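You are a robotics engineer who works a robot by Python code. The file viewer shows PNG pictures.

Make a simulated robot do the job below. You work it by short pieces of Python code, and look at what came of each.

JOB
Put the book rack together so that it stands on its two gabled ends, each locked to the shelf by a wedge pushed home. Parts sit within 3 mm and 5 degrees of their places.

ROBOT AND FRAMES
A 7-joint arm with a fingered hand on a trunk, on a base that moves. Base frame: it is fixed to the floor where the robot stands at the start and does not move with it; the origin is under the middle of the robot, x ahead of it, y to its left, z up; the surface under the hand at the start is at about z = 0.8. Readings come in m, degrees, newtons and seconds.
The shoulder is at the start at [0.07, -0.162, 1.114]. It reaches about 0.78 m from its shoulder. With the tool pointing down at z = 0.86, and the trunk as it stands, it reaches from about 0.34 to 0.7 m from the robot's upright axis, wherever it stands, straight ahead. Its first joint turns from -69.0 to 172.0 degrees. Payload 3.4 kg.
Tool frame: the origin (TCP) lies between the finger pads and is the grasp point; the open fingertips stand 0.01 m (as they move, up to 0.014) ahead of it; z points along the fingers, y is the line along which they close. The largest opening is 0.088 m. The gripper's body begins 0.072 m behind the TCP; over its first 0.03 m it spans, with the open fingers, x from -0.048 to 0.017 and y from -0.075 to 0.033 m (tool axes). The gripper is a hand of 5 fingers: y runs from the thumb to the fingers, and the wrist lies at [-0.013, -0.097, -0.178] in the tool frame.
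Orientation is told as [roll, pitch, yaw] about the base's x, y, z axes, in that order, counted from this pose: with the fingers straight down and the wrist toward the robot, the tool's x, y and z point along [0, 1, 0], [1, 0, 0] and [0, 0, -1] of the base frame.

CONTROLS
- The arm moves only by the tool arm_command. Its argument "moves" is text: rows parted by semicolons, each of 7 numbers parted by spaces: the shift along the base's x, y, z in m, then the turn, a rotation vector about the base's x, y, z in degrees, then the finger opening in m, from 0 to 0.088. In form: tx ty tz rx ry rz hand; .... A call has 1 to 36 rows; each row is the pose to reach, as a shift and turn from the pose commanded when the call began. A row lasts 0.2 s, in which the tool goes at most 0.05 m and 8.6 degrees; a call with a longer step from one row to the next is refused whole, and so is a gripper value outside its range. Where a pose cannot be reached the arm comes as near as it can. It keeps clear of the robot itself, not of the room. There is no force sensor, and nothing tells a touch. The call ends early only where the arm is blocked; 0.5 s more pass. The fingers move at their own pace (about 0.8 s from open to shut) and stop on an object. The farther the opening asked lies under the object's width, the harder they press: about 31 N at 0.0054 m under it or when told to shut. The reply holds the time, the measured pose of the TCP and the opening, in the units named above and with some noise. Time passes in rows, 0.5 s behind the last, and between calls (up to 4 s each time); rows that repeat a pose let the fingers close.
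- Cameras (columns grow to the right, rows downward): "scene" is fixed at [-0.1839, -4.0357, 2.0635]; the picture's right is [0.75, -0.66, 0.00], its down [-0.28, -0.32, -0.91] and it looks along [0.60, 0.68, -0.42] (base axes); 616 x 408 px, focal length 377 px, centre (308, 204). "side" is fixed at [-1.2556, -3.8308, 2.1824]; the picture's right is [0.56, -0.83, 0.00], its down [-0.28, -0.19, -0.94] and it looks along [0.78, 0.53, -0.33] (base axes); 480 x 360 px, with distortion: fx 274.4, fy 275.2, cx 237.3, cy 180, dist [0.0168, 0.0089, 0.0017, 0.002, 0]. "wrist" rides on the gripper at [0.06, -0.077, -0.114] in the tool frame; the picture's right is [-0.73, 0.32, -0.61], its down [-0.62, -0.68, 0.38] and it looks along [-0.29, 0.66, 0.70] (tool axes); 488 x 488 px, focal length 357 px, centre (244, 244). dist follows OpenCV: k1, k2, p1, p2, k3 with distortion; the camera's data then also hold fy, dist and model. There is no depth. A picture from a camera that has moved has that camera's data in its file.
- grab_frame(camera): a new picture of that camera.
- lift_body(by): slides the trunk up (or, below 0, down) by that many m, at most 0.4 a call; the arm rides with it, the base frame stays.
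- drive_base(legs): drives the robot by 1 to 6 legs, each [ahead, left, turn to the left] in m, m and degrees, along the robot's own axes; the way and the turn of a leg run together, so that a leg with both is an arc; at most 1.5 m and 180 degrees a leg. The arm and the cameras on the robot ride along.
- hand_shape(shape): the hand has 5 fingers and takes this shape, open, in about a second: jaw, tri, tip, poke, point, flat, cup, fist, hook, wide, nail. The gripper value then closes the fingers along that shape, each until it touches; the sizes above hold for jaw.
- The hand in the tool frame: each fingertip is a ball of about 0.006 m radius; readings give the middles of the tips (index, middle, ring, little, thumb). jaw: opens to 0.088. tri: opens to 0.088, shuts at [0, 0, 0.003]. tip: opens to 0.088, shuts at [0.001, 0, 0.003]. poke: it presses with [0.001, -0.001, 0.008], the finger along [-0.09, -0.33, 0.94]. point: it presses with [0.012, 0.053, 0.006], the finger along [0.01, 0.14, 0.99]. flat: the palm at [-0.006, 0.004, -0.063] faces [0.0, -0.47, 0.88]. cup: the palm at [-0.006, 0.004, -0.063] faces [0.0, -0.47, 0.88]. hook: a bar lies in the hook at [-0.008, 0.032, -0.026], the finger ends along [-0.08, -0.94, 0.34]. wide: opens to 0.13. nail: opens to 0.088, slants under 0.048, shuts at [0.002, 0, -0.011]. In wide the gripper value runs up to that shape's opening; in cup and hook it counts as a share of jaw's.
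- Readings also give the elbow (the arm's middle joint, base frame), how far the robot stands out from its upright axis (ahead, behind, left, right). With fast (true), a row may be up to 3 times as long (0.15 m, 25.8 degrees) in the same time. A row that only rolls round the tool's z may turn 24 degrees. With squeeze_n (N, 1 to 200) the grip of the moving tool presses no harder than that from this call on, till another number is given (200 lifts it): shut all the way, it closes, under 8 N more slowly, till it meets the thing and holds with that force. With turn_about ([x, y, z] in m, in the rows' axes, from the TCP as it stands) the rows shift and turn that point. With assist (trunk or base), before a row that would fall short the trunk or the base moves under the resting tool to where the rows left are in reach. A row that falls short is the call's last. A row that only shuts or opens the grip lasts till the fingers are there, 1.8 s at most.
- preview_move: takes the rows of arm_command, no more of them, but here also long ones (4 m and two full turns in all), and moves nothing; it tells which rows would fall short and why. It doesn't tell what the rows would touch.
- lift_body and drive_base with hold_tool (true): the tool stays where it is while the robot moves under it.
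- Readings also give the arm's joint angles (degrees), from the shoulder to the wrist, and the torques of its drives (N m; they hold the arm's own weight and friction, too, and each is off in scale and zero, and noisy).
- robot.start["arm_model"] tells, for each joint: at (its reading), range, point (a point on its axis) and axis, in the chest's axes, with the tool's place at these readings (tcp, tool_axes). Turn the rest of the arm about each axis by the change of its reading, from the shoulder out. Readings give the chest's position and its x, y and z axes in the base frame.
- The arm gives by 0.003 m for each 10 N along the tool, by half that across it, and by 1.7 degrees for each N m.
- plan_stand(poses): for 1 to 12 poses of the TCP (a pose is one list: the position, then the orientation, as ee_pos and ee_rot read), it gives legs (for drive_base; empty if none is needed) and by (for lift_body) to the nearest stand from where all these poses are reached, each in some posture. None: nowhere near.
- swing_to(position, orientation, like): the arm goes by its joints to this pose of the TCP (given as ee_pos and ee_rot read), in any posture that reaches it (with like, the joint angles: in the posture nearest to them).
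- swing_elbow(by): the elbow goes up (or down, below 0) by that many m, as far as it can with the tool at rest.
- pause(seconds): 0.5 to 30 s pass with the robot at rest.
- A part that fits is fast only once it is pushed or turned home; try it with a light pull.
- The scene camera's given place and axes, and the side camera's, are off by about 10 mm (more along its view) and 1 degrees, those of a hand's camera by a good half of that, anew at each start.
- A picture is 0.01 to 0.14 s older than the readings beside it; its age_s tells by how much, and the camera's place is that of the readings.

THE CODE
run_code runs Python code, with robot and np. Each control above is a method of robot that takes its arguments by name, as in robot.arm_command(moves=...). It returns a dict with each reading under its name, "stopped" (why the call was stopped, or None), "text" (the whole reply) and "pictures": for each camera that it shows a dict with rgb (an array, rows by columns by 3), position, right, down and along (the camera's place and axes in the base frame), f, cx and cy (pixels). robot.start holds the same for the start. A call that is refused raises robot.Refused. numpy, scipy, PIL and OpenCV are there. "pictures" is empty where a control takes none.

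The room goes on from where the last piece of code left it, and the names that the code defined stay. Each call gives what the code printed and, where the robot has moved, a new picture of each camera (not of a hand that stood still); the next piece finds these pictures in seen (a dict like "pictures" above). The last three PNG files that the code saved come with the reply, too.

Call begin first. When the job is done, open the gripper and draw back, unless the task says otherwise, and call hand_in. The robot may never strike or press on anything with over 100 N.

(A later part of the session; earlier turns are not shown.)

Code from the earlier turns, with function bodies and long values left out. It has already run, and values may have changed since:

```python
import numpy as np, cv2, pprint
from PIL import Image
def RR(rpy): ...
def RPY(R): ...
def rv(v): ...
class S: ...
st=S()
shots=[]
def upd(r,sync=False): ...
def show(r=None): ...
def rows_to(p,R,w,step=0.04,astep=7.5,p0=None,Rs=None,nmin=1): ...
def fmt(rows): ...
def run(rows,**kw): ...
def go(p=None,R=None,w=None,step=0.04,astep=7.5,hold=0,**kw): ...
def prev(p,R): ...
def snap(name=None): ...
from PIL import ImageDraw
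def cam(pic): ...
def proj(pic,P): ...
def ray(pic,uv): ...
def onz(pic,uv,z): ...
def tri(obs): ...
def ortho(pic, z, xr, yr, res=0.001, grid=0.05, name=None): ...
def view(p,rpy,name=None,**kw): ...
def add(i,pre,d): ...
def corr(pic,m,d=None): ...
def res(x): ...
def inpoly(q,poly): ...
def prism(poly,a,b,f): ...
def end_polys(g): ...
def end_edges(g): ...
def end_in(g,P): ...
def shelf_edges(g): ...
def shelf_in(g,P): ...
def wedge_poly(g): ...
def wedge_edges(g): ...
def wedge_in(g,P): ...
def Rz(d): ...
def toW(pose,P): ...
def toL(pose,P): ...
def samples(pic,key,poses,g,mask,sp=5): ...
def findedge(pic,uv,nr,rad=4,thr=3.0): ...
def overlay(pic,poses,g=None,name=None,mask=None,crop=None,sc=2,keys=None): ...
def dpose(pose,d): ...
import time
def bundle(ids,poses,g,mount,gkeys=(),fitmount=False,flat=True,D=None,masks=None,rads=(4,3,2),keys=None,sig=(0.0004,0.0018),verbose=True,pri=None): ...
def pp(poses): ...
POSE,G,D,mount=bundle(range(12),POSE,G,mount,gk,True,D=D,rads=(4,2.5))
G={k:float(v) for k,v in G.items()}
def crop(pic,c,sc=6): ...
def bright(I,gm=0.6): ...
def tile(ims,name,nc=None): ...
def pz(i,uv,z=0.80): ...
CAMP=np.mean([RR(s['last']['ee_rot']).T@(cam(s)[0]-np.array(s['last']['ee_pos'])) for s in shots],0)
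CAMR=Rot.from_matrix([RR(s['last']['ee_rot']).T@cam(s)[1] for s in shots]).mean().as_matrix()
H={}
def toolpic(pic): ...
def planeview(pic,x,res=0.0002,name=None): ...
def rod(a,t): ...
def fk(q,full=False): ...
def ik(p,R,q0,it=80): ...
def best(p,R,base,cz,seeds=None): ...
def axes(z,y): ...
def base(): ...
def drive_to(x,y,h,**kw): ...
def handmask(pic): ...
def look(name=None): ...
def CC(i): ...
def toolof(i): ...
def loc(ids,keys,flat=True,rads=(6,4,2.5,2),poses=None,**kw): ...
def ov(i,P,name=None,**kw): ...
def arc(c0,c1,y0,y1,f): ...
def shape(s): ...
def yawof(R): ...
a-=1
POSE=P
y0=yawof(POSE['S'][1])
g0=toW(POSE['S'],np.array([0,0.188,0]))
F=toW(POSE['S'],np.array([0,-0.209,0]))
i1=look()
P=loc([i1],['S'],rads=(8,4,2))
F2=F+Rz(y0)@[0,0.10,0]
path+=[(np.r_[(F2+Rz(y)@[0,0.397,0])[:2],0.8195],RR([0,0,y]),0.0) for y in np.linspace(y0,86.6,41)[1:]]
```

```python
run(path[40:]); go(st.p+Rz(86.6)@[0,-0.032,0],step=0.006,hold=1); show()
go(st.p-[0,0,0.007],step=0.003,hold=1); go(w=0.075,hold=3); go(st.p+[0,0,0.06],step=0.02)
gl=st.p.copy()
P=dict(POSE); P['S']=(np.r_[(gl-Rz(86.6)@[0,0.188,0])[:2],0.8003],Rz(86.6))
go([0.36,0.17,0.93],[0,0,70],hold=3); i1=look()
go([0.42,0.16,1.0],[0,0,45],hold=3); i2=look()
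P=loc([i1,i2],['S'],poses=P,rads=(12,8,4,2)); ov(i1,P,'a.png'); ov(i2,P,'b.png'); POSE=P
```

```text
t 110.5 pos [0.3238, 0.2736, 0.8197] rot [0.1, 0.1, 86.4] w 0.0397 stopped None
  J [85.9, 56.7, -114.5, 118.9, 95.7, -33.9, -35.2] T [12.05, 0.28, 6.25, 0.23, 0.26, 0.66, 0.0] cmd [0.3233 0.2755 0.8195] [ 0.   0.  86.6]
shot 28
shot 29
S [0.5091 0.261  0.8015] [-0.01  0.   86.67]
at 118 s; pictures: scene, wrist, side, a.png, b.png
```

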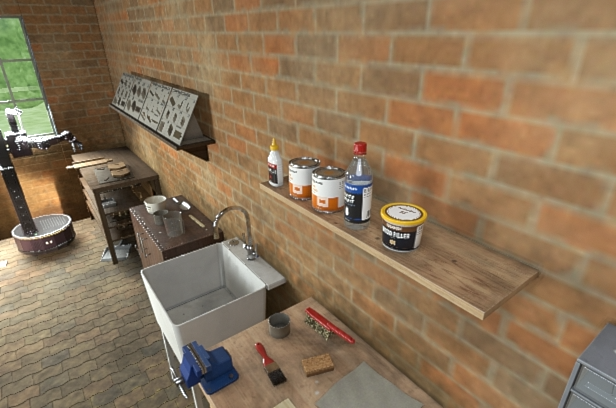

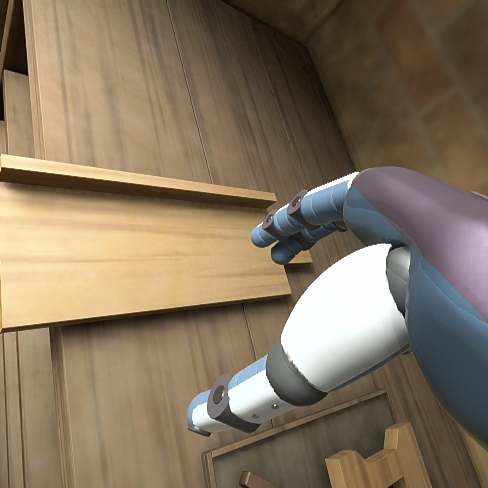

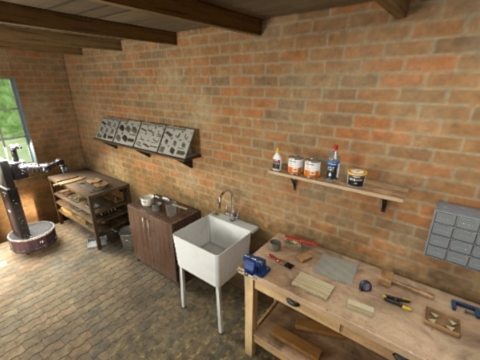

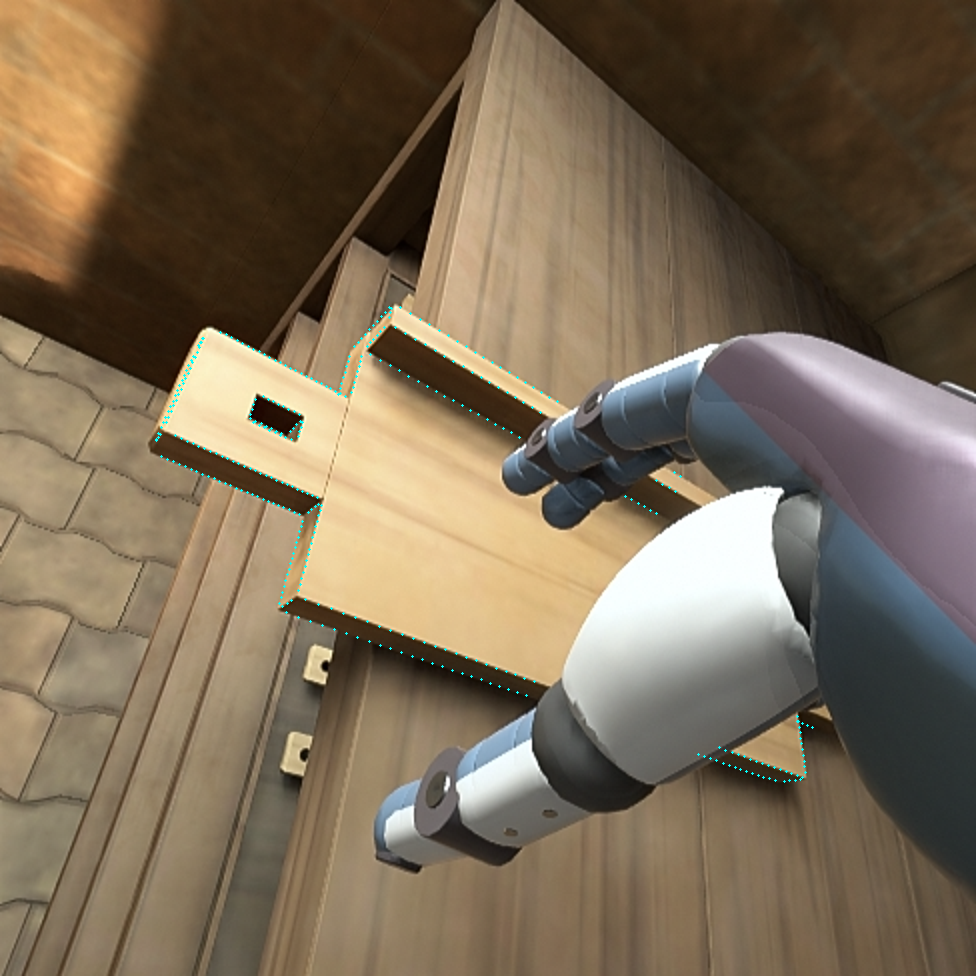

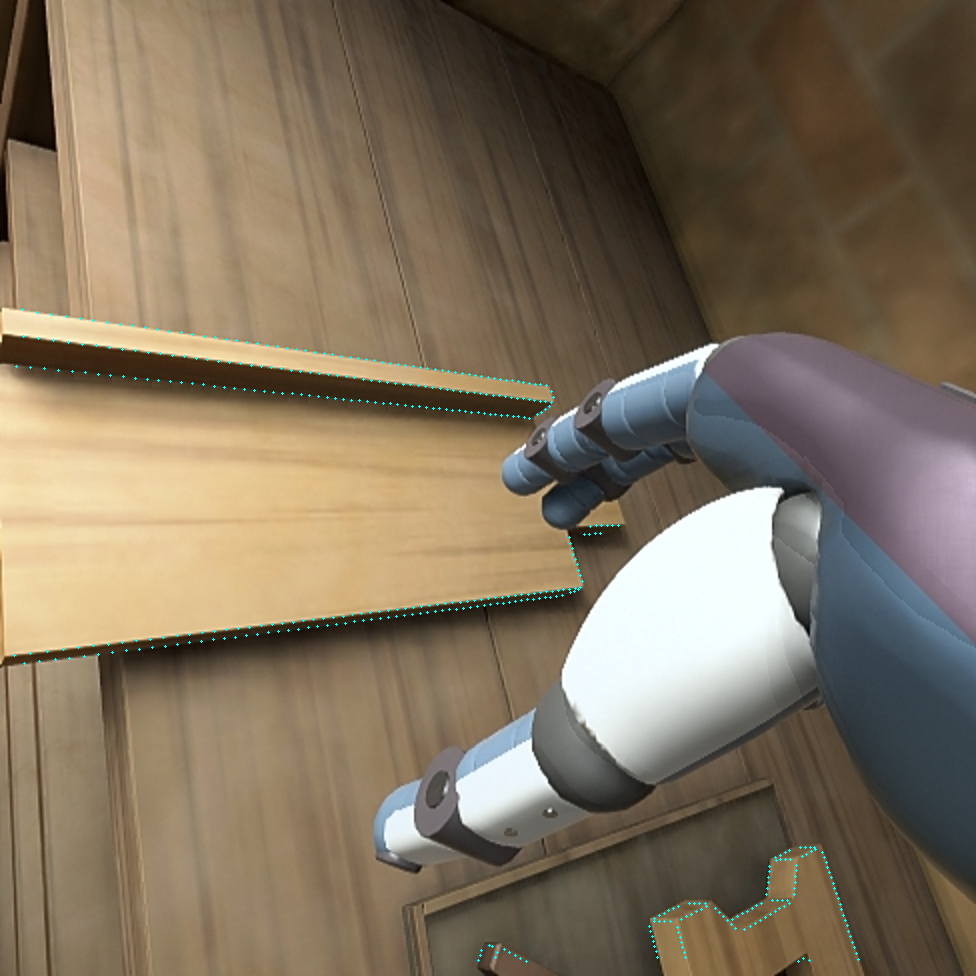

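```python
tile([bright(crop(shots[10],(110,90,210,190),6)),bright(crop(shots[9],(45,205,155,305),6))],'a.png')
tile([bright(crop(shots[10],(160,320,220,380),8)),bright(crop(shots[5],(15,235,75,295),8)),bright(crop(shots[6],(50,90,110,150),8))],'b.png')
sc=seen['scene']
for uv in [(100.6,260),(125,260),(131,245),(108,245),(115,263)]: print(uv,onz(sc,uv,0.0))
sd=seen['side']
for uv in [(524/6,130+712/6),(530/6,130+655/6),(740/6,130+720/6),(790/6,130+720/6),(830/6,130+790/6)]: print(uv,onz(sd,uv,0.0))
```

```text
(100.6, 260) [ 0.3336 -0.3349  0.    ]
(125, 260) [ 0.5146 -0.4927  0.    ]
(131, 245) [ 0.6544 -0.2382  0.    ]
(108, 245) [ 0.472  -0.0792  0.    ]
(115, 263) [ 0.4244 -0.4835  0.    ]
(87.33333333333333, 248.66666666666669) [ 0.2946 -0.2435  0.    ]
(88.33333333333333, 239.16666666666669) [ 0.4361 -0.011   0.    ]
(123.33333333333333, 250.0) [ 0.5577 -0.6886  0.    ]
(131.66666666666666, 250.0) [ 0.6226 -0.7842  0.    ]
(138.33333333333334, 261.66666666666663) [ 0.5068 -1.0831  0.    ]
at 118 s; pictures: a.png, b.png
```

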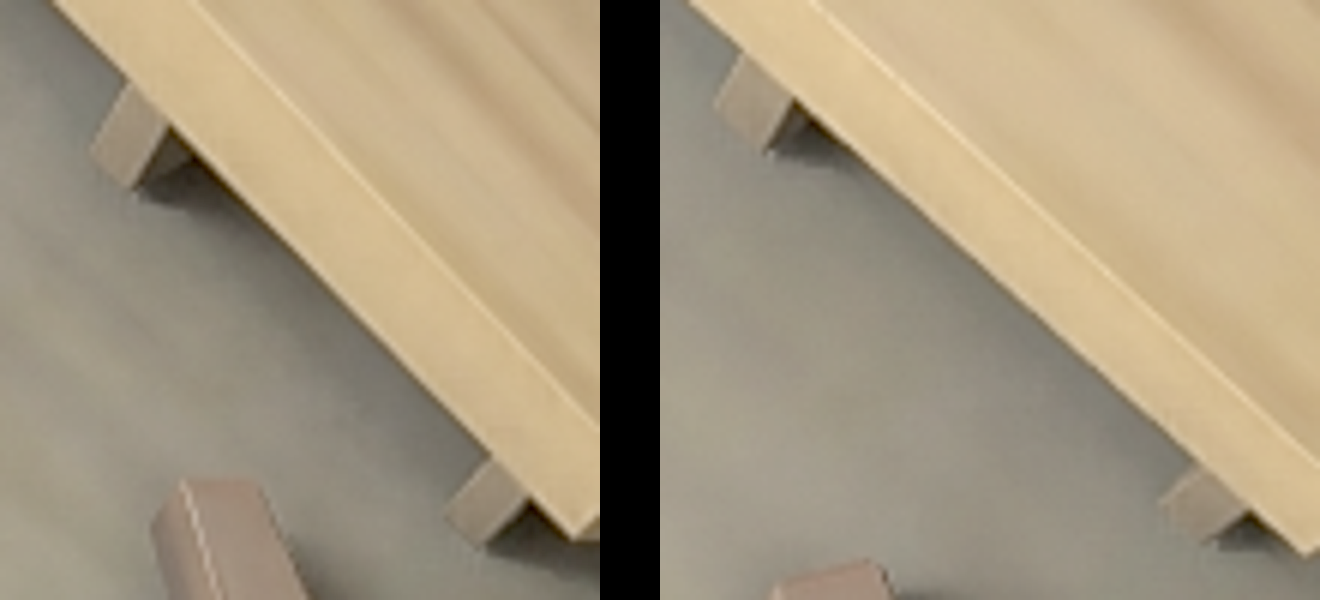

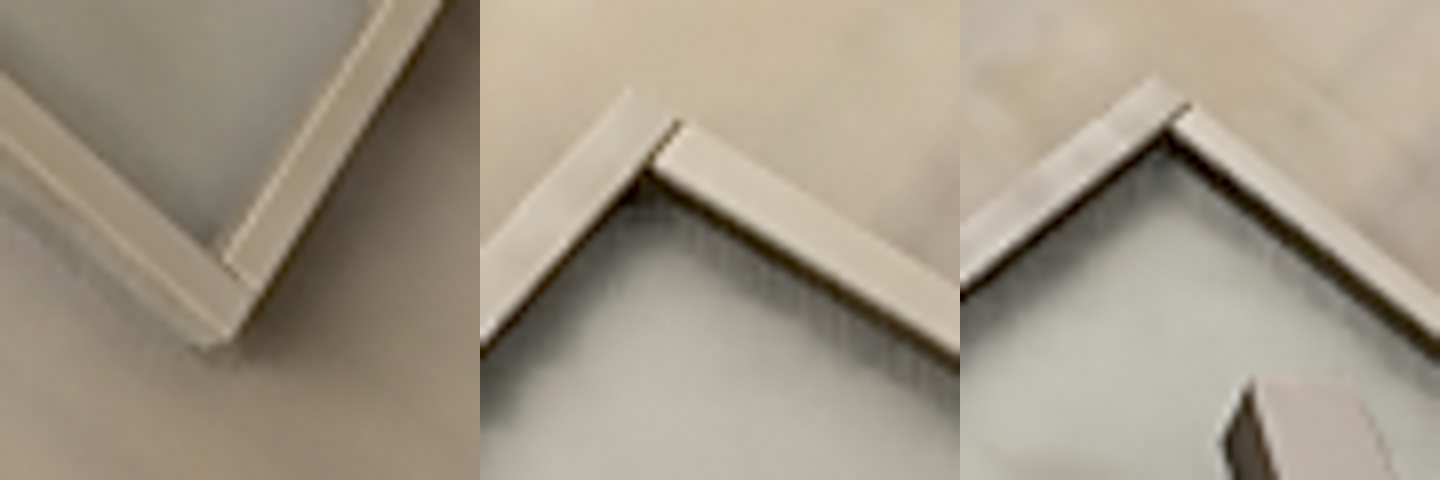

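```python
shape('jaw')
go([0.42,0.25,1.05],[0,0,0]); 
upd(robot.lift_body(by=0.09),True)
drive_to(-0.01,-0.42,30); show(); print(st.last['chest position'])
def endpose(k,v,z,al,u=0.0):
    o,R=POSE[k]; ev=R[:,1]*[1,1,0]; ev/=np.linalg.norm(ev); a=np.radians(al); up=np.array([0,0,1.])
    zt=-ev*np.cos(a)-up*np.sin(a); yt=ev*np.sin(a)-up*np.cos(a); Rt=axes(zt,yt)
    return np.r_[o[:2],0]+ev*v+up*z+Rt[:,0]*u,Rt
def tipto(k,v,z,al,half=0.026):
    p,R=endpose(k,v,z,al); return p-R@[0,half,0.0035],R
b=base(); cz=st.last['chest position'][2]
for nm,(p,R) in dict(pre=tipto('B',0.187,0.88,28),ins=tipto('B',0.149,0.8145,18),mid=endpose('B',0.11,0.92,45),up=endpose('B',-0.006,0.958,90)).items():
    print(nm,p,best(p,R,b,cz,seeds=[[60,60,-70,80,-70,45,-50]]))
```

```text
base [-0.0081, -0.3977, 30.5] None [0.536, 0.261, 0.261, 0.448]
t 128.5 pos [0.4619, -0.2699, 1.1375] rot [0.1, -0.1, 30.3] w 0.0879 stopped None
  J [120.1, 49.4, -107.2, 124.6, 73.1, -74.5, 78.3] T [10.63, -2.57, 5.35, -1.78, -0.52, 0.12, 0.03] cmd [ 0.4619 -0.2699  1.1375] [ 0.1 -0.1 30.3]
[-0.0104, -0.3979, 1.2275]
pre [ 0.6412 -0.3958  0.9046] [(25, array([ 66.,  60., -83.,  67., -74.,  56., -55.]), array([ 0.4 , -0.63,  1.16]))]
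ins [ 0.6452 -0.3624  0.8403] [(32, array([ 52.,  49., -72.,  51., -64.,  49., -73.]), array([ 0.4 , -0.59,  1.1 ]))]
mid [ 0.6493 -0.3284  0.92  ] [(15, array([  83.,   44., -102.,   60.,  -81.,   66.,  -39.]), array([ 0.44, -0.55,  1.19]))]
up [ 0.6631 -0.2132  0.958 ] []
at 128 s; pictures: scene, wrist, side
```

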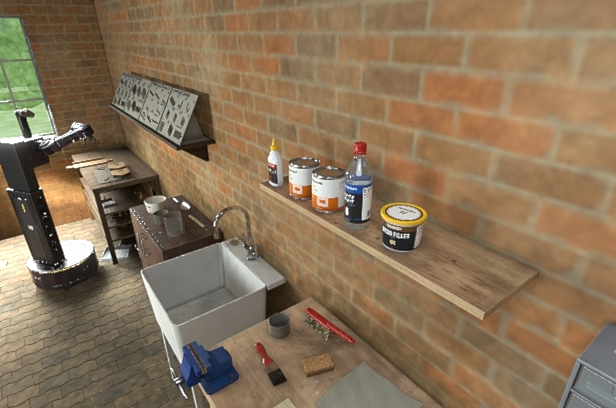

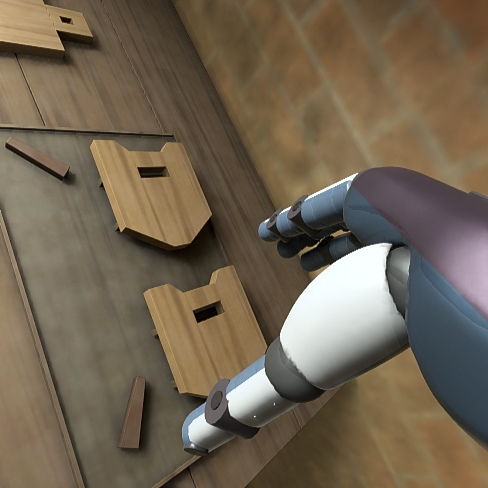

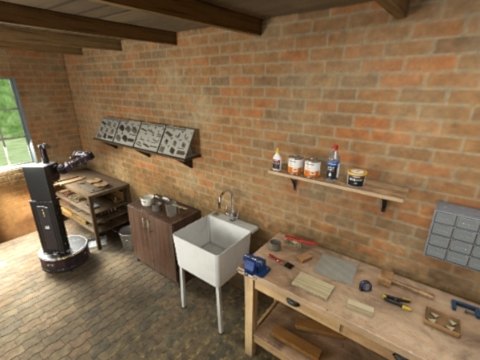

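```python
def arcvz(th,vg=0.152):
    t=np.radians(th)
    if th<=19:
        return 0.049+(vg-0.049)*np.cos(t)-0.009*np.sin(t),0.822+(vg-0.049)*np.sin(t)+0.009*np.cos(t)
    return 0.0027+vg*np.cos(t)-0.009*np.sin(t),0.806+vg*np.sin(t)+0.009*np.cos(t)
def pathmargin(poses,b,cz,q0):
    B=Rz(b[2]); c=np.array([b[0],b[1],cz]); ms=[]; q=q0; qs=[]
    for p,R in poses:
        q,e,m=ik(B.T@(p-c),B.T@R,q,it=40); ms.append(m if e<0.002 else -e*1000); qs.append(q.round())
        if ms[-1]<0: break
    return min(ms),qs
def stand_ok(x,y):
    if 0.384+0.06*y-x<0.285: return False
    return min(np.hypot(x-a,y-b) for a,b in [(0.30,-0.28),(0.33,-0.34),(0.37,-0.17),(0.43,-0.03)])>0.285
poses=[tipto('B',0.149,0.8145,18)]+[endpose('B',*arcvz(t),t) for t in (40,65,90)]
res_=[]
t0=time.time()
for x,y in [(0.0,-0.4),(0.01,-0.25),(0.05,-0.1),(0.06,-0.5),(0.065,-0.55),(0.09,0.0),(0.06,-0.65)]:
    if not stand_ok(x,y): print('no',x,y); continue
    for h in (-30,-15,0,15):
        for cz in (1.1,1.2,1.3,1.4):
            m,qs=pathmargin(poses,(x,y,h),cz,[60,60,-70,80,-70,45,-50]); res_.append((round(m,1),x,y,h,cz,qs))
res_.sort(key=lambda a:-a[0])
for r in res_[:10]: print(r[:5],r[5][0],r[5][-1])
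print(time.time()-t0)
```

```text
(np.float64(-6.6), 0.05, -0.1, 0, 1.1) [ 79.  40. -97.  33. -47.  78. -99.] [ 113.   21. -132.   58.  -63.   81.  -57.]
(np.float64(-7.5), 0.05, -0.1, 15, 1.1) [ 73.  67. -89.  51. -49.  74. -95.] [ 122.   44. -138.   75.  -71.   81.  -49.]
(np.float64(-11.5), 0.01, -0.25, 0, 1.2) [ 66.  20. -80.  25. -64.  67. -92.] [ 66.  20. -80.  25. -64.  67. -92.]
(np.float64(-12.8), 0.0, -0.4, 0, 1.1) [ 78.  10. -88.  35. -64.  64. -68.] [  91.   -7. -100.   18.  -69.   81.  -59.]
(np.float64(-16.5), 0.05, -0.1, 0, 1.2) [  64.   32.  -76.   19.  -61.   77. -108.] [  64.   32.  -76.   19.  -61.   77. -108.]
(np.float64(-16.8), 0.06, -0.65, 0, 1.1) [ 76. -23. -78.   2. -79.  58. -61.] [ 76. -23. -78.   2. -79.  58. -61.]
(np.float64(-18.4), 0.0, -0.4, 0, 1.2) [ 66.   4. -78.  23. -72.  60. -79.] [ 66.   4. -78.  23. -72.  60. -79.]
(np.float64(-20.4), 0.01, -0.25, 15, 1.1) [ 74.  54. -86.  60. -59.  64. -74.] [ 112.   18. -137.   49.  -57.   81.  -49.]
(np.float64(-21.7), 0.09, 0.0, 15, 1.2) [  55.   51.  -67.    2.  -56.   81. -128.] [  55.   51.  -67.    2.  -56.   81. -128.]
(np.float64(-22.1), 0.01, -0.25, -15, 1.1) [ 77.   3. -83.  24. -65.  75. -85.] [ 77.   3. -83.  24. -65.  75. -85.]
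2.436028242111206
at 128 s; pictures: none, as the robot has not moved
```

```python
res_=[]
t0=time.time()
for x,y in [(0.0,-0.4),(0.01,-0.25),(0.05,-0.1),(0.05,-0.46),(0.065,-0.55),(0.09,0.0),(0.06,-0.65)]:
    if not stand_ok(x,y): print('no',x,y); continue
    for h in (15,30,45,60,75,90):
        for cz in (1.1,1.2,1.3,1.4):
            m,qs=pathmargin(poses,(x,y,h),cz,[60,60,-70,80,-70,45,-50]); res_.append((round(m,1),x,y,h,cz,qs))
res_.sort(key=lambda a:-a[0])
for r in res_[:14]: print(r[:5],r[5][0],r[5][-1])
print(time.time()-t0)
for t in (18,30,45,55,65,75,90):
    print(t,best(*endpose('B',*arcvz(t),t),b,1.2275,seeds=[[60,60,-70,80,-70,45,-50]]))
```

```text
(np.float64(7.5), 0.01, -0.25, 75, 1.2) [ 122.  131. -125.   39.  -59.   74. -105.] [-38. 121. -34.  72. -51.  69. -40.]
(np.float64(7.3), 0.05, -0.1, 45, 1.2) [   5.   80.  -77.   28.   10.   74. -132.] [-48. 133.  -7.  86. -67.  69. -32.]
(np.float64(7.2), 0.01, -0.25, 75, 1.1) [  88.  130. -120.   58.  -32.   66. -102.] [-30. 134. -47.  73. -40.  74. -52.]
(np.float64(6.7), 0.01, -0.25, 60, 1.2) [  10.   91.  -95.   54.   33.   57. -136.] [-58. 134.  -8.  67. -50.  74. -38.]
(np.float64(5.5), 0.05, -0.1, 45, 1.1) [  39.  101.  -99.   52.   -2.   69. -123.] [-33. 140. -16.  87. -59.  76. -42.]
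(np.float64(0.7), 0.01, -0.25, 90, 1.1) [  96.  141. -120.   36.  -37.   80. -109.] [-19. 128. -79.  71. -28.  67. -64.]
(np.float64(0.0), 0.01, -0.25, 60, 1.1) [  56.  111. -109.   69.   -9.   54. -109.] [-44. 141. -20.  68. -44.  81. -46.]
(np.float64(0.0), 0.05, -0.46, 90, 1.2) [ 100.  138. -133.   81.  -47.   36.  -80.] [-57. 124. -23.  54. -34.  81. -38.]
(np.float64(-2.3), 0.065, -0.55, 60, 1.2) [ 34.  83. -72.  92. -77.  19. -31.] [ 102.   49. -126.   65.  -73.   81.  -12.]
(np.float64(-5.0), 0.05, -0.46, 30, 1.2) [ 54.  54. -76.  78. -83.  41. -43.] [  97.   14. -126.   47.  -66.   81.  -27.]
(np.float64(-5.2), 0.0, -0.4, 30, 1.3) [ 48.  34. -67.  24. -60.  52. -93.] [  75.    7. -103.    6.  -86.   81.  -52.]
(np.float64(-5.6), 0.06, -0.65, 75, 1.4) [ 21.  40. -36.  16. -47.  34. -95.] [ 21.  40. -36.  16. -47.  34. -95.]
(np.float64(-5.7), 0.0, -0.4, 90, 1.3) [ 147.  135. -114.   17.  -85.   69. -110.] [ 147.  135. -114.   17.  -85.   69. -110.]
(np.float64(-6.3), 0.05, -0.46, 45, 1.4) [  34.   29.  -49.    6.  -52.   47. -111.] [  34.   29.  -49.    6.  -52.   47. -111.]
6.999582052230835
18 [(32, array([ 54.,  52., -74.,  56., -66.,  49., -69.]), array([ 0.4 , -0.61,  1.11]))]
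30 [(26, array([ 67.,  52., -86.,  62., -78.,  55., -50.]), array([ 0.42, -0.59,  1.15]))]
45 [(15, array([  83.,   43., -102.,   59.,  -80.,   66.,  -38.]), array([ 0.44, -0.54,  1.19]))]
55 [(7, array([  88.,   32., -112.,   49.,  -77.,   74.,  -37.]), array([ 0.44, -0.48,  1.21]))]
65 []
75 []
90 []
at 128 s; pictures: none, as the robot has not moved
```

```python
b=base(); cz=st.last['chest position'][2]
p1,R1=endpose('B',*arcvz(45),45)
seq=[tipto('B',0.187,0.88,28),tipto('B',0.187,0.8145,28),tipto('B',0.149,0.8145,18),endpose('B',*arcvz(18),18),(p1,R1),(p1+[-0.02,0,0.03],R1)]
seq+=[(p,R) for p,R,w in rows_to([0.48,-0.33,1.02],RR([0,0,-20]),0,astep=20,step=0.1,p0=seq[-1][0],Rs=R1)]
m,qs=pathmargin(seq,b,cz,[60,60,-70,80,110,-45,120]); print(m); print(np.array(qs))
p,R=tipto('B',0.20,0.90,28)
rows=rows_to(p,R,0.04,step=0.1,astep=15); print(robot.preview_move(moves=fmt(rows))['text'])
m,qs=pathmargin([(a,c) for a,c,w in rows],b,cz,st.last['joint angles']); print(m); print(np.array(qs))
```

```text
0.4769705951468808
[[  61.   60.  -76.   67.  102.  -58.  126.]
 [  52.   52.  -69.   56.  100.  -55.  118.]
 [  45.   47.  -55.   51.  102.  -55.  109.]
 [  46.   50.  -55.   56.  101.  -56.  114.]
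 [  80.   43.  -97.   59.   96.  -68.  142.]
 [  87.   47. -103.   70.   98.  -68.  149.]
 [  94.   48. -110.   82.   91.  -71.  146.]
 [ 101.   48. -116.   93.   84.  -74.  144.]
 [ 108.   46. -123.  104.   78.  -77.  142.]
 [ 114.   42. -130.  115.   73.  -79.  140.]
 [ 121.   36. -136.  125.   68.  -81.  138.]]
every row is in reach
fingertips at the last pose, as now bent (base frame): [[0.641, -0.43, 0.881], [0.628, -0.427, 0.879], [0.613, -0.428, 0.881], [0.599, -0.439, 0.89], [0.642, -0.384, 0.969]]
9.271082910566335
[[ 119.   53. -111.  123.   74.  -72.   86.]
 [ 114.   56. -110.  119.   74.  -72.   93.]
 [ 109.   60. -107.  115.   75.  -71.   98.]
 [ 102.   62. -104.  111.   77.  -70.  104.]
 [  96.   64. -100.  106.   80.  -68.  109.]
 [  89.   66.  -95.  100.   83.  -66.  113.]
 [  83.   66.  -91.   94.   87.  -64.  117.]
 [  76.   66.  -87.   87.   92.  -61.  121.]
 [  70.   65.  -83.   79.   98.  -60.  124.]
 [  65.   63.  -79.   70.  104.  -59.  126.]]
at 128 s; pictures: scene, wrist, side
```

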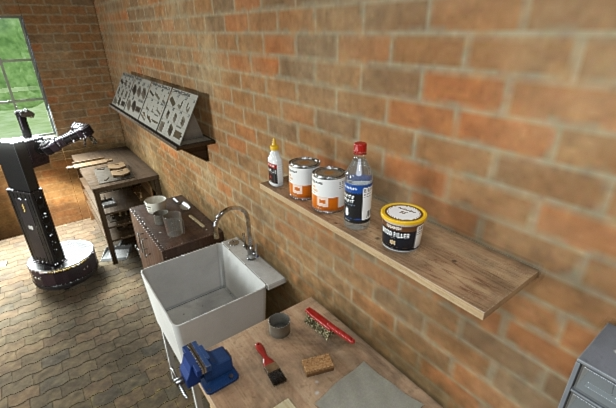

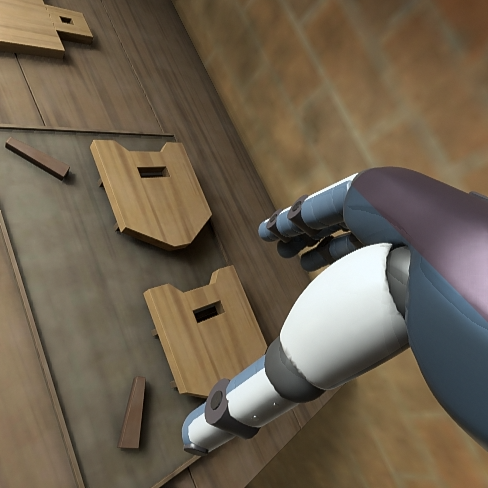

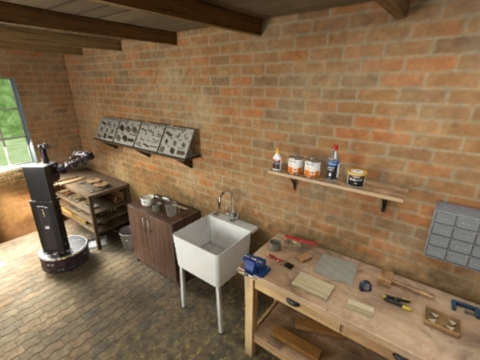

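```python
p,R=tipto('B',0.20,0.90,28)
go(p,R,w=0.04,hold=2); show(); i1=look()
p,R=tipto('B',0.195,0.845,28)
go(p,R,step=0.02,hold=2); show(); i2=look(); print(p,toolof(i2)[0])
P=loc([i1,i2],['B'],rads=(8,4,2)); pp({'B0':POSE['B']}); ov(i1,P,'a.png'); ov(i2,P,'b.png')
```

```text
t 133.5 pos [0.6388, -0.409, 0.924] rot [-0.6, 62.1, -97.4] w 0.0405 stopped None
  J [79.7, 62.1, -104.1, 69.6, 116.7, -50.9, 122.4] T [11.69, 2.48, 4.96, -0.68, 0.12, 0.09, -0.01] cmd [ 0.6397 -0.4087  0.9246] [  0.   62.  -96.8]
shot 30
t 134.5 pos [0.6401, -0.4034, 0.8697] rot [-0.6, 62.1, -97.4] w 0.0405 stopped None
  J [71.1, 56.9, -101.7, 61.5, 120.1, -46.8, 116.2] T [12.02, 3.69, 4.1, -0.54, 0.04, 0.22, 0.02] cmd [ 0.6403 -0.4037  0.8696] [ -0.   62.  -96.8]
shot 31
[ 0.6403 -0.4037  0.8696] [ 0.6391 -0.4028  0.8711]
B [ 0.6599 -0.2176  0.8312] [  0.02   0.01 173.18]
B0 [ 0.6623 -0.2191  0.8309] [ -0.01  -0.01 173.18]
at 135 s; pictures: scene, wrist, side, a.png, b.png
```

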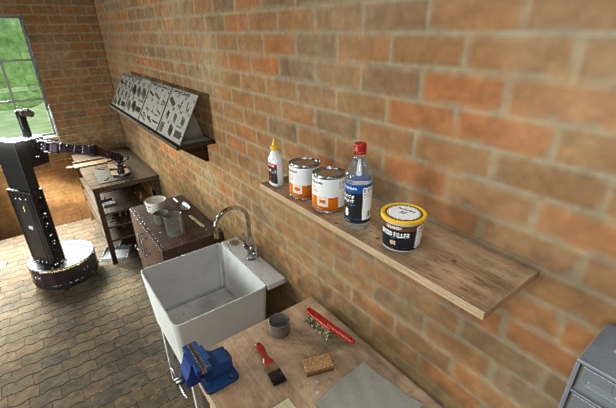

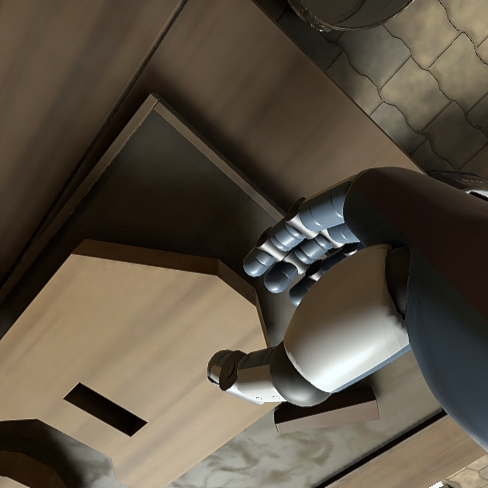

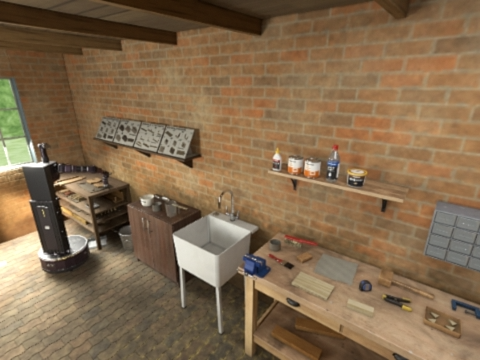

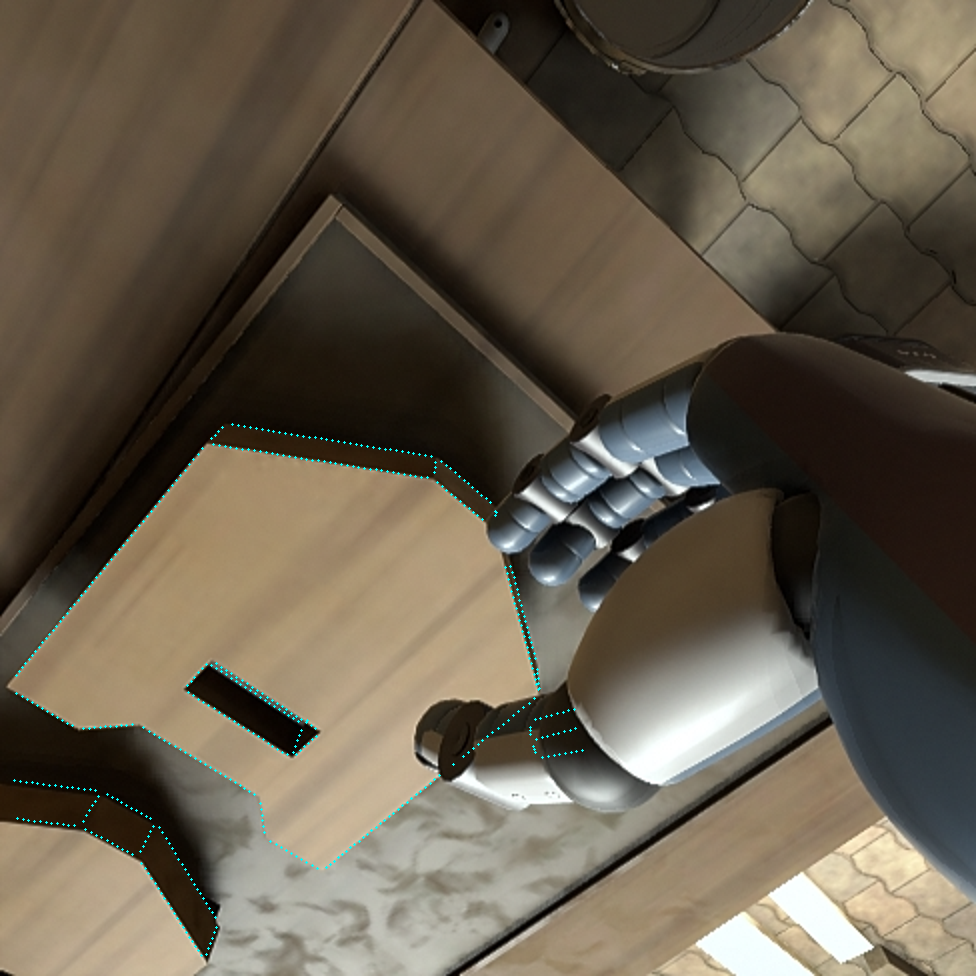

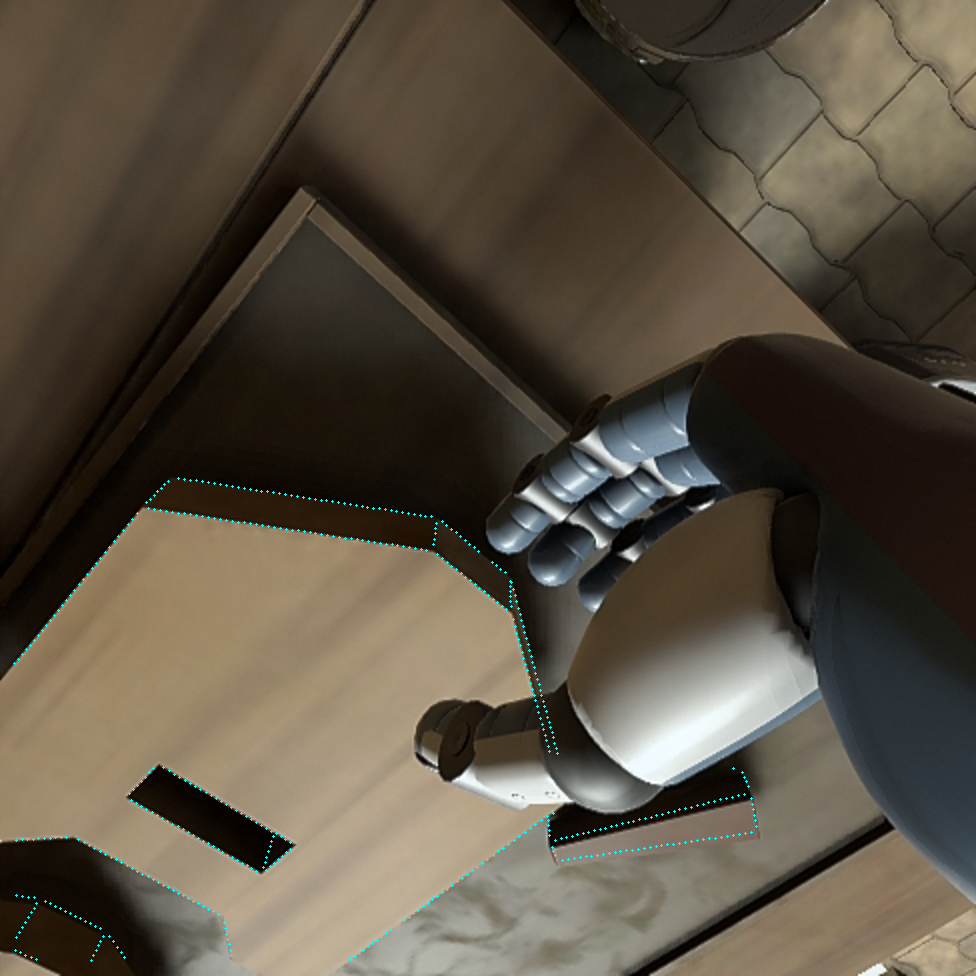

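```python
ids=list(range(12))+[30,31]
Pc=dict(POSE); Pc['S']=(np.array([0.5727,0.3144,0.8005]),Rz(-1.32))
D0=np.r_[D,np.c_[np.tile([0.0024,-0.0015,0],(2,1)),np.zeros((2,3))]+loc.D]
Pc2,G2,D2,m2=bundle(ids,Pc,G,mount,[],True,D=D0,rads=(3,2),keys='ABSWV')
pp(Pc2); print(m2[:3]*1000,np.degrees(m2[3:]),bundle.sd[-6:]); print(mount[:3]*1000,np.degrees(mount[3:]))
print(np.c_[D2[:,:3]*1000,np.degrees(D2[:,3:])].round(2))
```

```text
rad 3 n 5226 rms 0.34
rad 2 n 5203 rms 0.321
A [0.6884 0.0036 0.8322] [ -0.02  -0.03 173.11]
B [ 0.6616 -0.219   0.8321] [  0.01  -0.01 173.09]
S [0.5724 0.3147 0.8018] [ 0.01 -0.01 -1.37]
W [ 0.5698 -0.0179  0.8129] [-0.   -0.   42.94]
V [ 0.4937 -0.3598  0.8133] [ -0.    0.  -37.8]
[-1.2021 -0.9756 -8.9596] [ 0.2214 -0.4419  0.3629] [0.0003 0.0002 0.0004 0.0007 0.0006 0.0007]
[-1.4366 -0.076  -7.6398] [ 0.2892 -0.452   0.324 ]
[[ 0.1  -0.11  0.1  -0.07 -0.1   0.08]
 [ 0.39 -0.21 -0.5  -0.02  0.03 -0.02]
 [-0.33 -0.05  0.06 -0.06  0.04 -0.14]
 [-0.44  0.23  0.15  0.05  0.02 -0.05]
 [ 0.28  0.27 -0.3   0.03  0.14  0.05]
 [ 0.64  0.54 -0.07  0.02 -0.12  0.04]
 [ 0.14  0.05 -0.02  0.01 -0.01  0.02]
 [-0.24  0.45  0.19  0.03 -0.01  0.05]
 [ 0.41 -0.29 -0.54 -0.01 -0.01  0.  ]
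 [-1.17 -0.17  0.51 -0.05 -0.07 -0.02]
 [-0.55  0.15  0.18  0.03 -0.06  0.06]
 [-0.32 -0.52  0.07  0.02  0.01  0.04]
 [-0.05 -0.18  0.15  0.09  0.09 -0.01]
 [ 1.13 -0.17  0.01  0.05 -0.08 -0.12]]
at 135 s; pictures: none, as the robot has not moved
```

```python
mount=m2
for k in 'ABWV': POSE[k]=Pc2[k]
POSE['S']=loc([28,29],['S'],rads=(4,2))['S']
POSE['B']=loc([30,31],['B'],rads=(4,2))['B']
def err(i=None):
    if i is None:
        pic=robot.grab_frame(camera='wrist')['pictures']['wrist']; C,M,f=cam(pic); Rt=M@CAMR.T; p=C-Rt@CAMP
    else: p,Rt=toolof(i)
    p=0.7*p+0.3*np.array(st.last['ee_pos'])
    return p-st.p,Rt@st.R.T
def fine(p,R,**kw):
    e,eR=err(); R=RR(R) if np.ndim(R)==1 else R
    return go(np.array(p)-e,eR.T@R,**kw)
fine(*tipto('B',0.188,0.826,27),step=0.01,hold=1); print(err()[0])
fine(*tipto('B',0.187,0.815,26),step=0.005,hold=1); print(err()[0]); show(); print(st.last['fingertips'])
i1=look('a.png')
e,eR=err()
rows=[]
for v,al in [(0.182,25),(0.177,24),(0.172,23),(0.167,22)]:
    p,R=tipto('B',v,0.815,al); rows.append((p-e,eR.T@R,0.04))
run(rows+rows[-1:]); show(); print(err()[0],st.last['fingertips']); i2=look()
P=loc([i2],['B'],rads=(6,3,2)); ov(i2,P,'b.png')
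```

```text
S [0.5085 0.2608 0.8028] [-0.    0.   86.59]
B [ 0.6606 -0.2188  0.8322] [  0.01   0.01 173.15]
[ 0.0015 -0.0002  0.0017]
[ 0.0011 -0.0032  0.0055]
t 136.8 pos [0.6382, -0.3983, 0.8443] rot [0.6, 63.4, -96.2] w 0.0379 stopped None
  J [65.7, 53.8, -98.9, 56.3, 122.8, -44.4, 111.3] T [5.16, 0.77, 0.51, 0.48, -0.17, -0.96, 0.0] cmd [ 0.6378 -0.396   0.8382] [  0.6  63.7 -96.1]
[[0.0049, 0.0261, 0.0036], [-0.009, 0.0208, 0.0028], [-0.0228, 0.0257, 0.0003], [-0.0359, 0.0284, -0.0097], [0.0002, -0.0263, 0.0019]]
shot 32
t 138.4 pos [0.6414, -0.384, 0.8474] rot [-0.3, 65.8, -97.3] w 0.0415 stopped None
  J [64.4, 51.0, -96.4, 52.0, 125.2, -45.7, 108.8] T [-1.64, -5.63, -2.62, 1.64, -0.41, 0.14, -0.05] cmd [ 0.6404 -0.375   0.8349] [ -0.2  68.4 -96.9]
[ 0.0012 -0.0099  0.0124] [[0.0049, 0.0261, 0.0036], [-0.0102, 0.0286, 0.0038], [-0.0228, 0.0257, 0.0003], [-0.0359, 0.0284, -0.0097], [0.0002, -0.0263, 0.0019]]
shot 33
B [ 0.6616 -0.2157  0.8315] [  0.     0.   173.05]
at 138 s; pictures: scene, wrist, side, a.png, b.png
```

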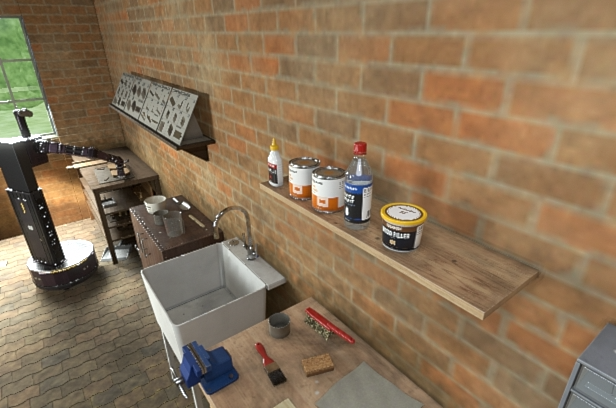

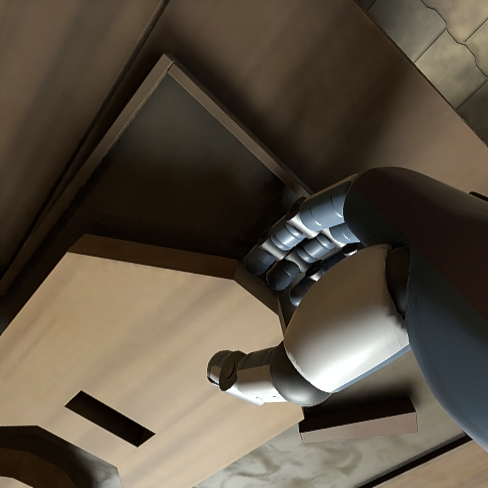

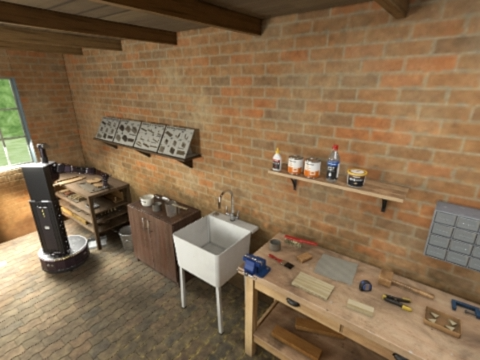

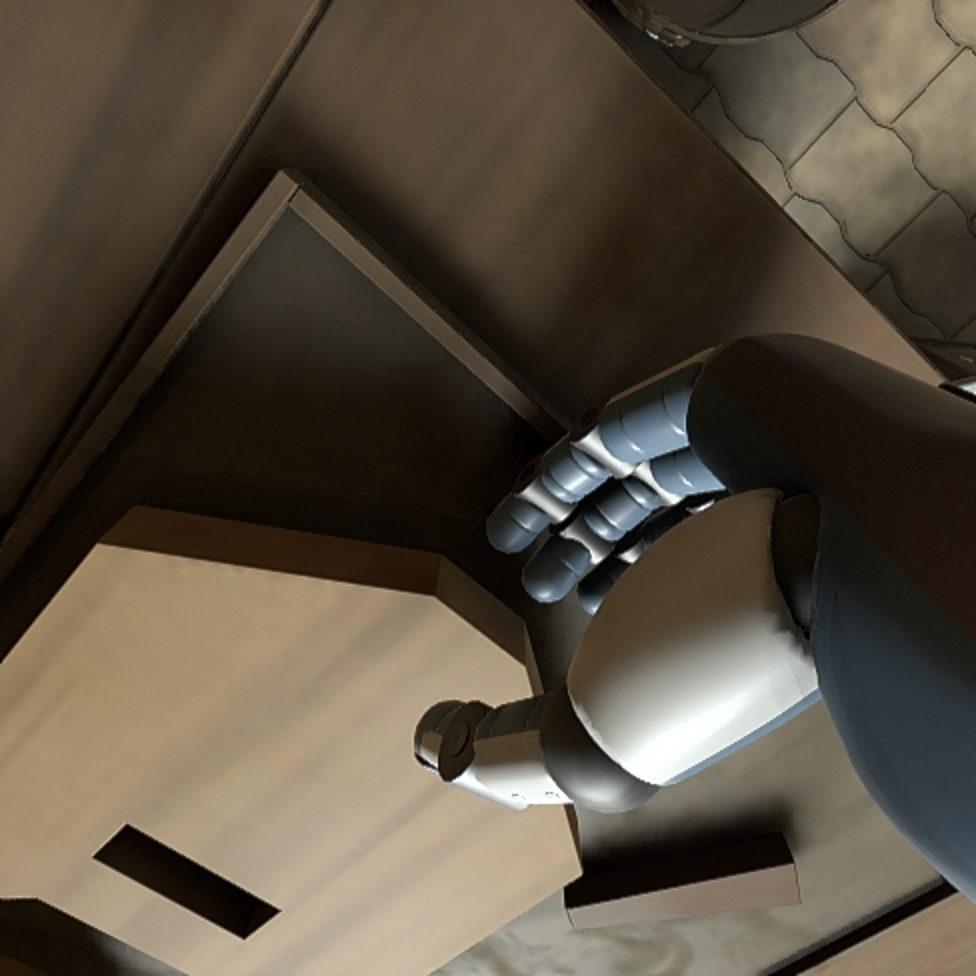

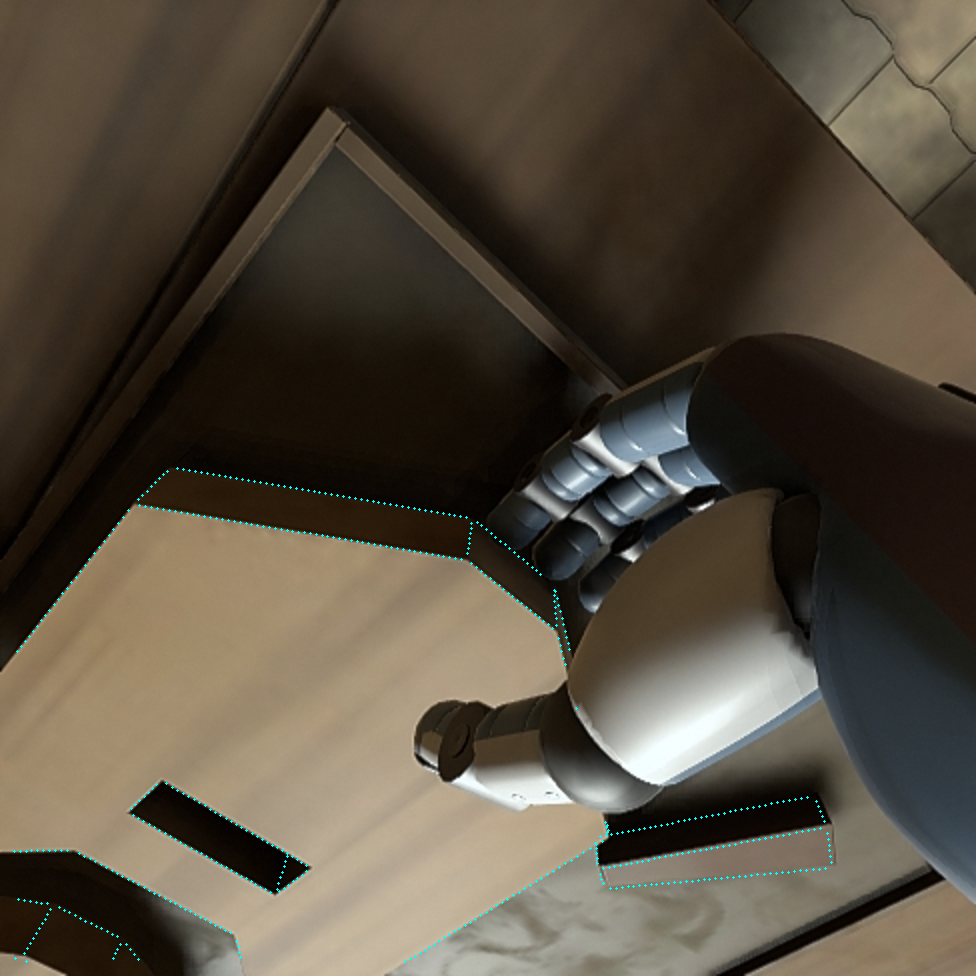

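```python
p,R=tipto('B',0.192,0.835,26)
go(st.p+[0,-0.008,0.013],step=0.01); go(p,R,step=0.01,hold=2); show(); print(err()[0],st.last['fingertips'])
i1=look(); P=loc([i1],['B'],rads=(6,3,2)); ov(i1,P,'a.png'); POSE['B']=P['B']
def planeview2(pic,x,res=0.00012):
    q=toolpic(pic); ys=np.arange(-0.01,0.07,res); zs=np.arange(-0.07,0.02,res); Y,Z=np.meshgrid(ys,zs)
    uv=proj(q,np.c_[np.full(Y.size,x),Y.ravel(),Z.ravel()]).astype(np.float32)-0.5
    I=Image.fromarray(cv2.remap(pic['rgb'],uv[:,0].reshape(Y.shape),uv[:,1].reshape(Y.shape),cv2.INTER_CUBIC)); d=ImageDraw.Draw(I,'RGBA')
    for y in np.arange(0,0.07,0.01): u=(y+0.01)/res; d.line([(u,0),(u,I.height)],fill=(0,255,255,90)); d.text((u+2,2),'%.2f'%y,fill=(255,255,0))
    for z in np.arange(-0.06,0.02,0.01): v=(z+0.07)/res; d.line([(0,v),(I.width,v)],fill=(0,255,255,90)); d.text((2,v),'%.2f'%z,fill=(255,255,0))
    return I
tile([planeview2(H[0.04],0.005),planeview2(H[0.04],-0.009)],'b.png')
for i in (31,32,33): print(i,tri([(CC(i),uv) for i,uv in [(30,(333/2,194/2)),(i,{31:(306/2,185/2),32:(287/2,168/2),33:(330/2,106/2)}[i]),(10,(618/2,340/2))]]))
for i,uv in [(31,(560,410)),(32,(560,415)),(33,(620,380))]: print(toL(POSE['B'],onz(CC(i),np.array(uv)/2,0.81)))
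```

```text
t 140.5 pos [0.6375, -0.4015, 0.8602] rot [-0.3, 64.0, -97.0] w 0.0401 stopped None
  J [69.1, 56.6, -101.3, 60.5, 123.3, -44.6, 112.8] T [11.03, 3.02, 4.63, -1.0, 0.18, 0.07, -0.05] cmd [ 0.6387 -0.4012  0.8599] [  0.   64.  -96.9]
[-0.0007 -0.0002  0.0006] [[0.0047, 0.0262, 0.0029], [-0.0094, 0.0276, 0.0037], [-0.0228, 0.0257, 0.0003], [-0.0359, 0.0284, -0.0097], [0.0002, -0.0263, 0.0019]]
shot 34
B [ 0.6616 -0.2122  0.8317] [  0.     0.   172.61]
31 (array([ 0.7285, -0.4451,  0.8091]), [array([2.7, 0.1]), array([-0.8, -2. ]), array([-0.5, -1.2])])
32 (array([ 0.729 , -0.4456,  0.8086]), [array([ 2.6, -1. ]), array([-1.3, -0.2]), array([-0.4, -0.9])])
33 (array([ 0.7293, -0.4454,  0.8086]), [array([ 2. , -1.2]), array([ 0.2, -0.2]), array([-0.4, -1.2])])
[-0.0088  0.2248 -0.0217]
[-0.0167  0.225  -0.0217]
[-0.0123  0.2245 -0.0217]
at 141 s; pictures: scene, wrist, side, a.png, b.png
```

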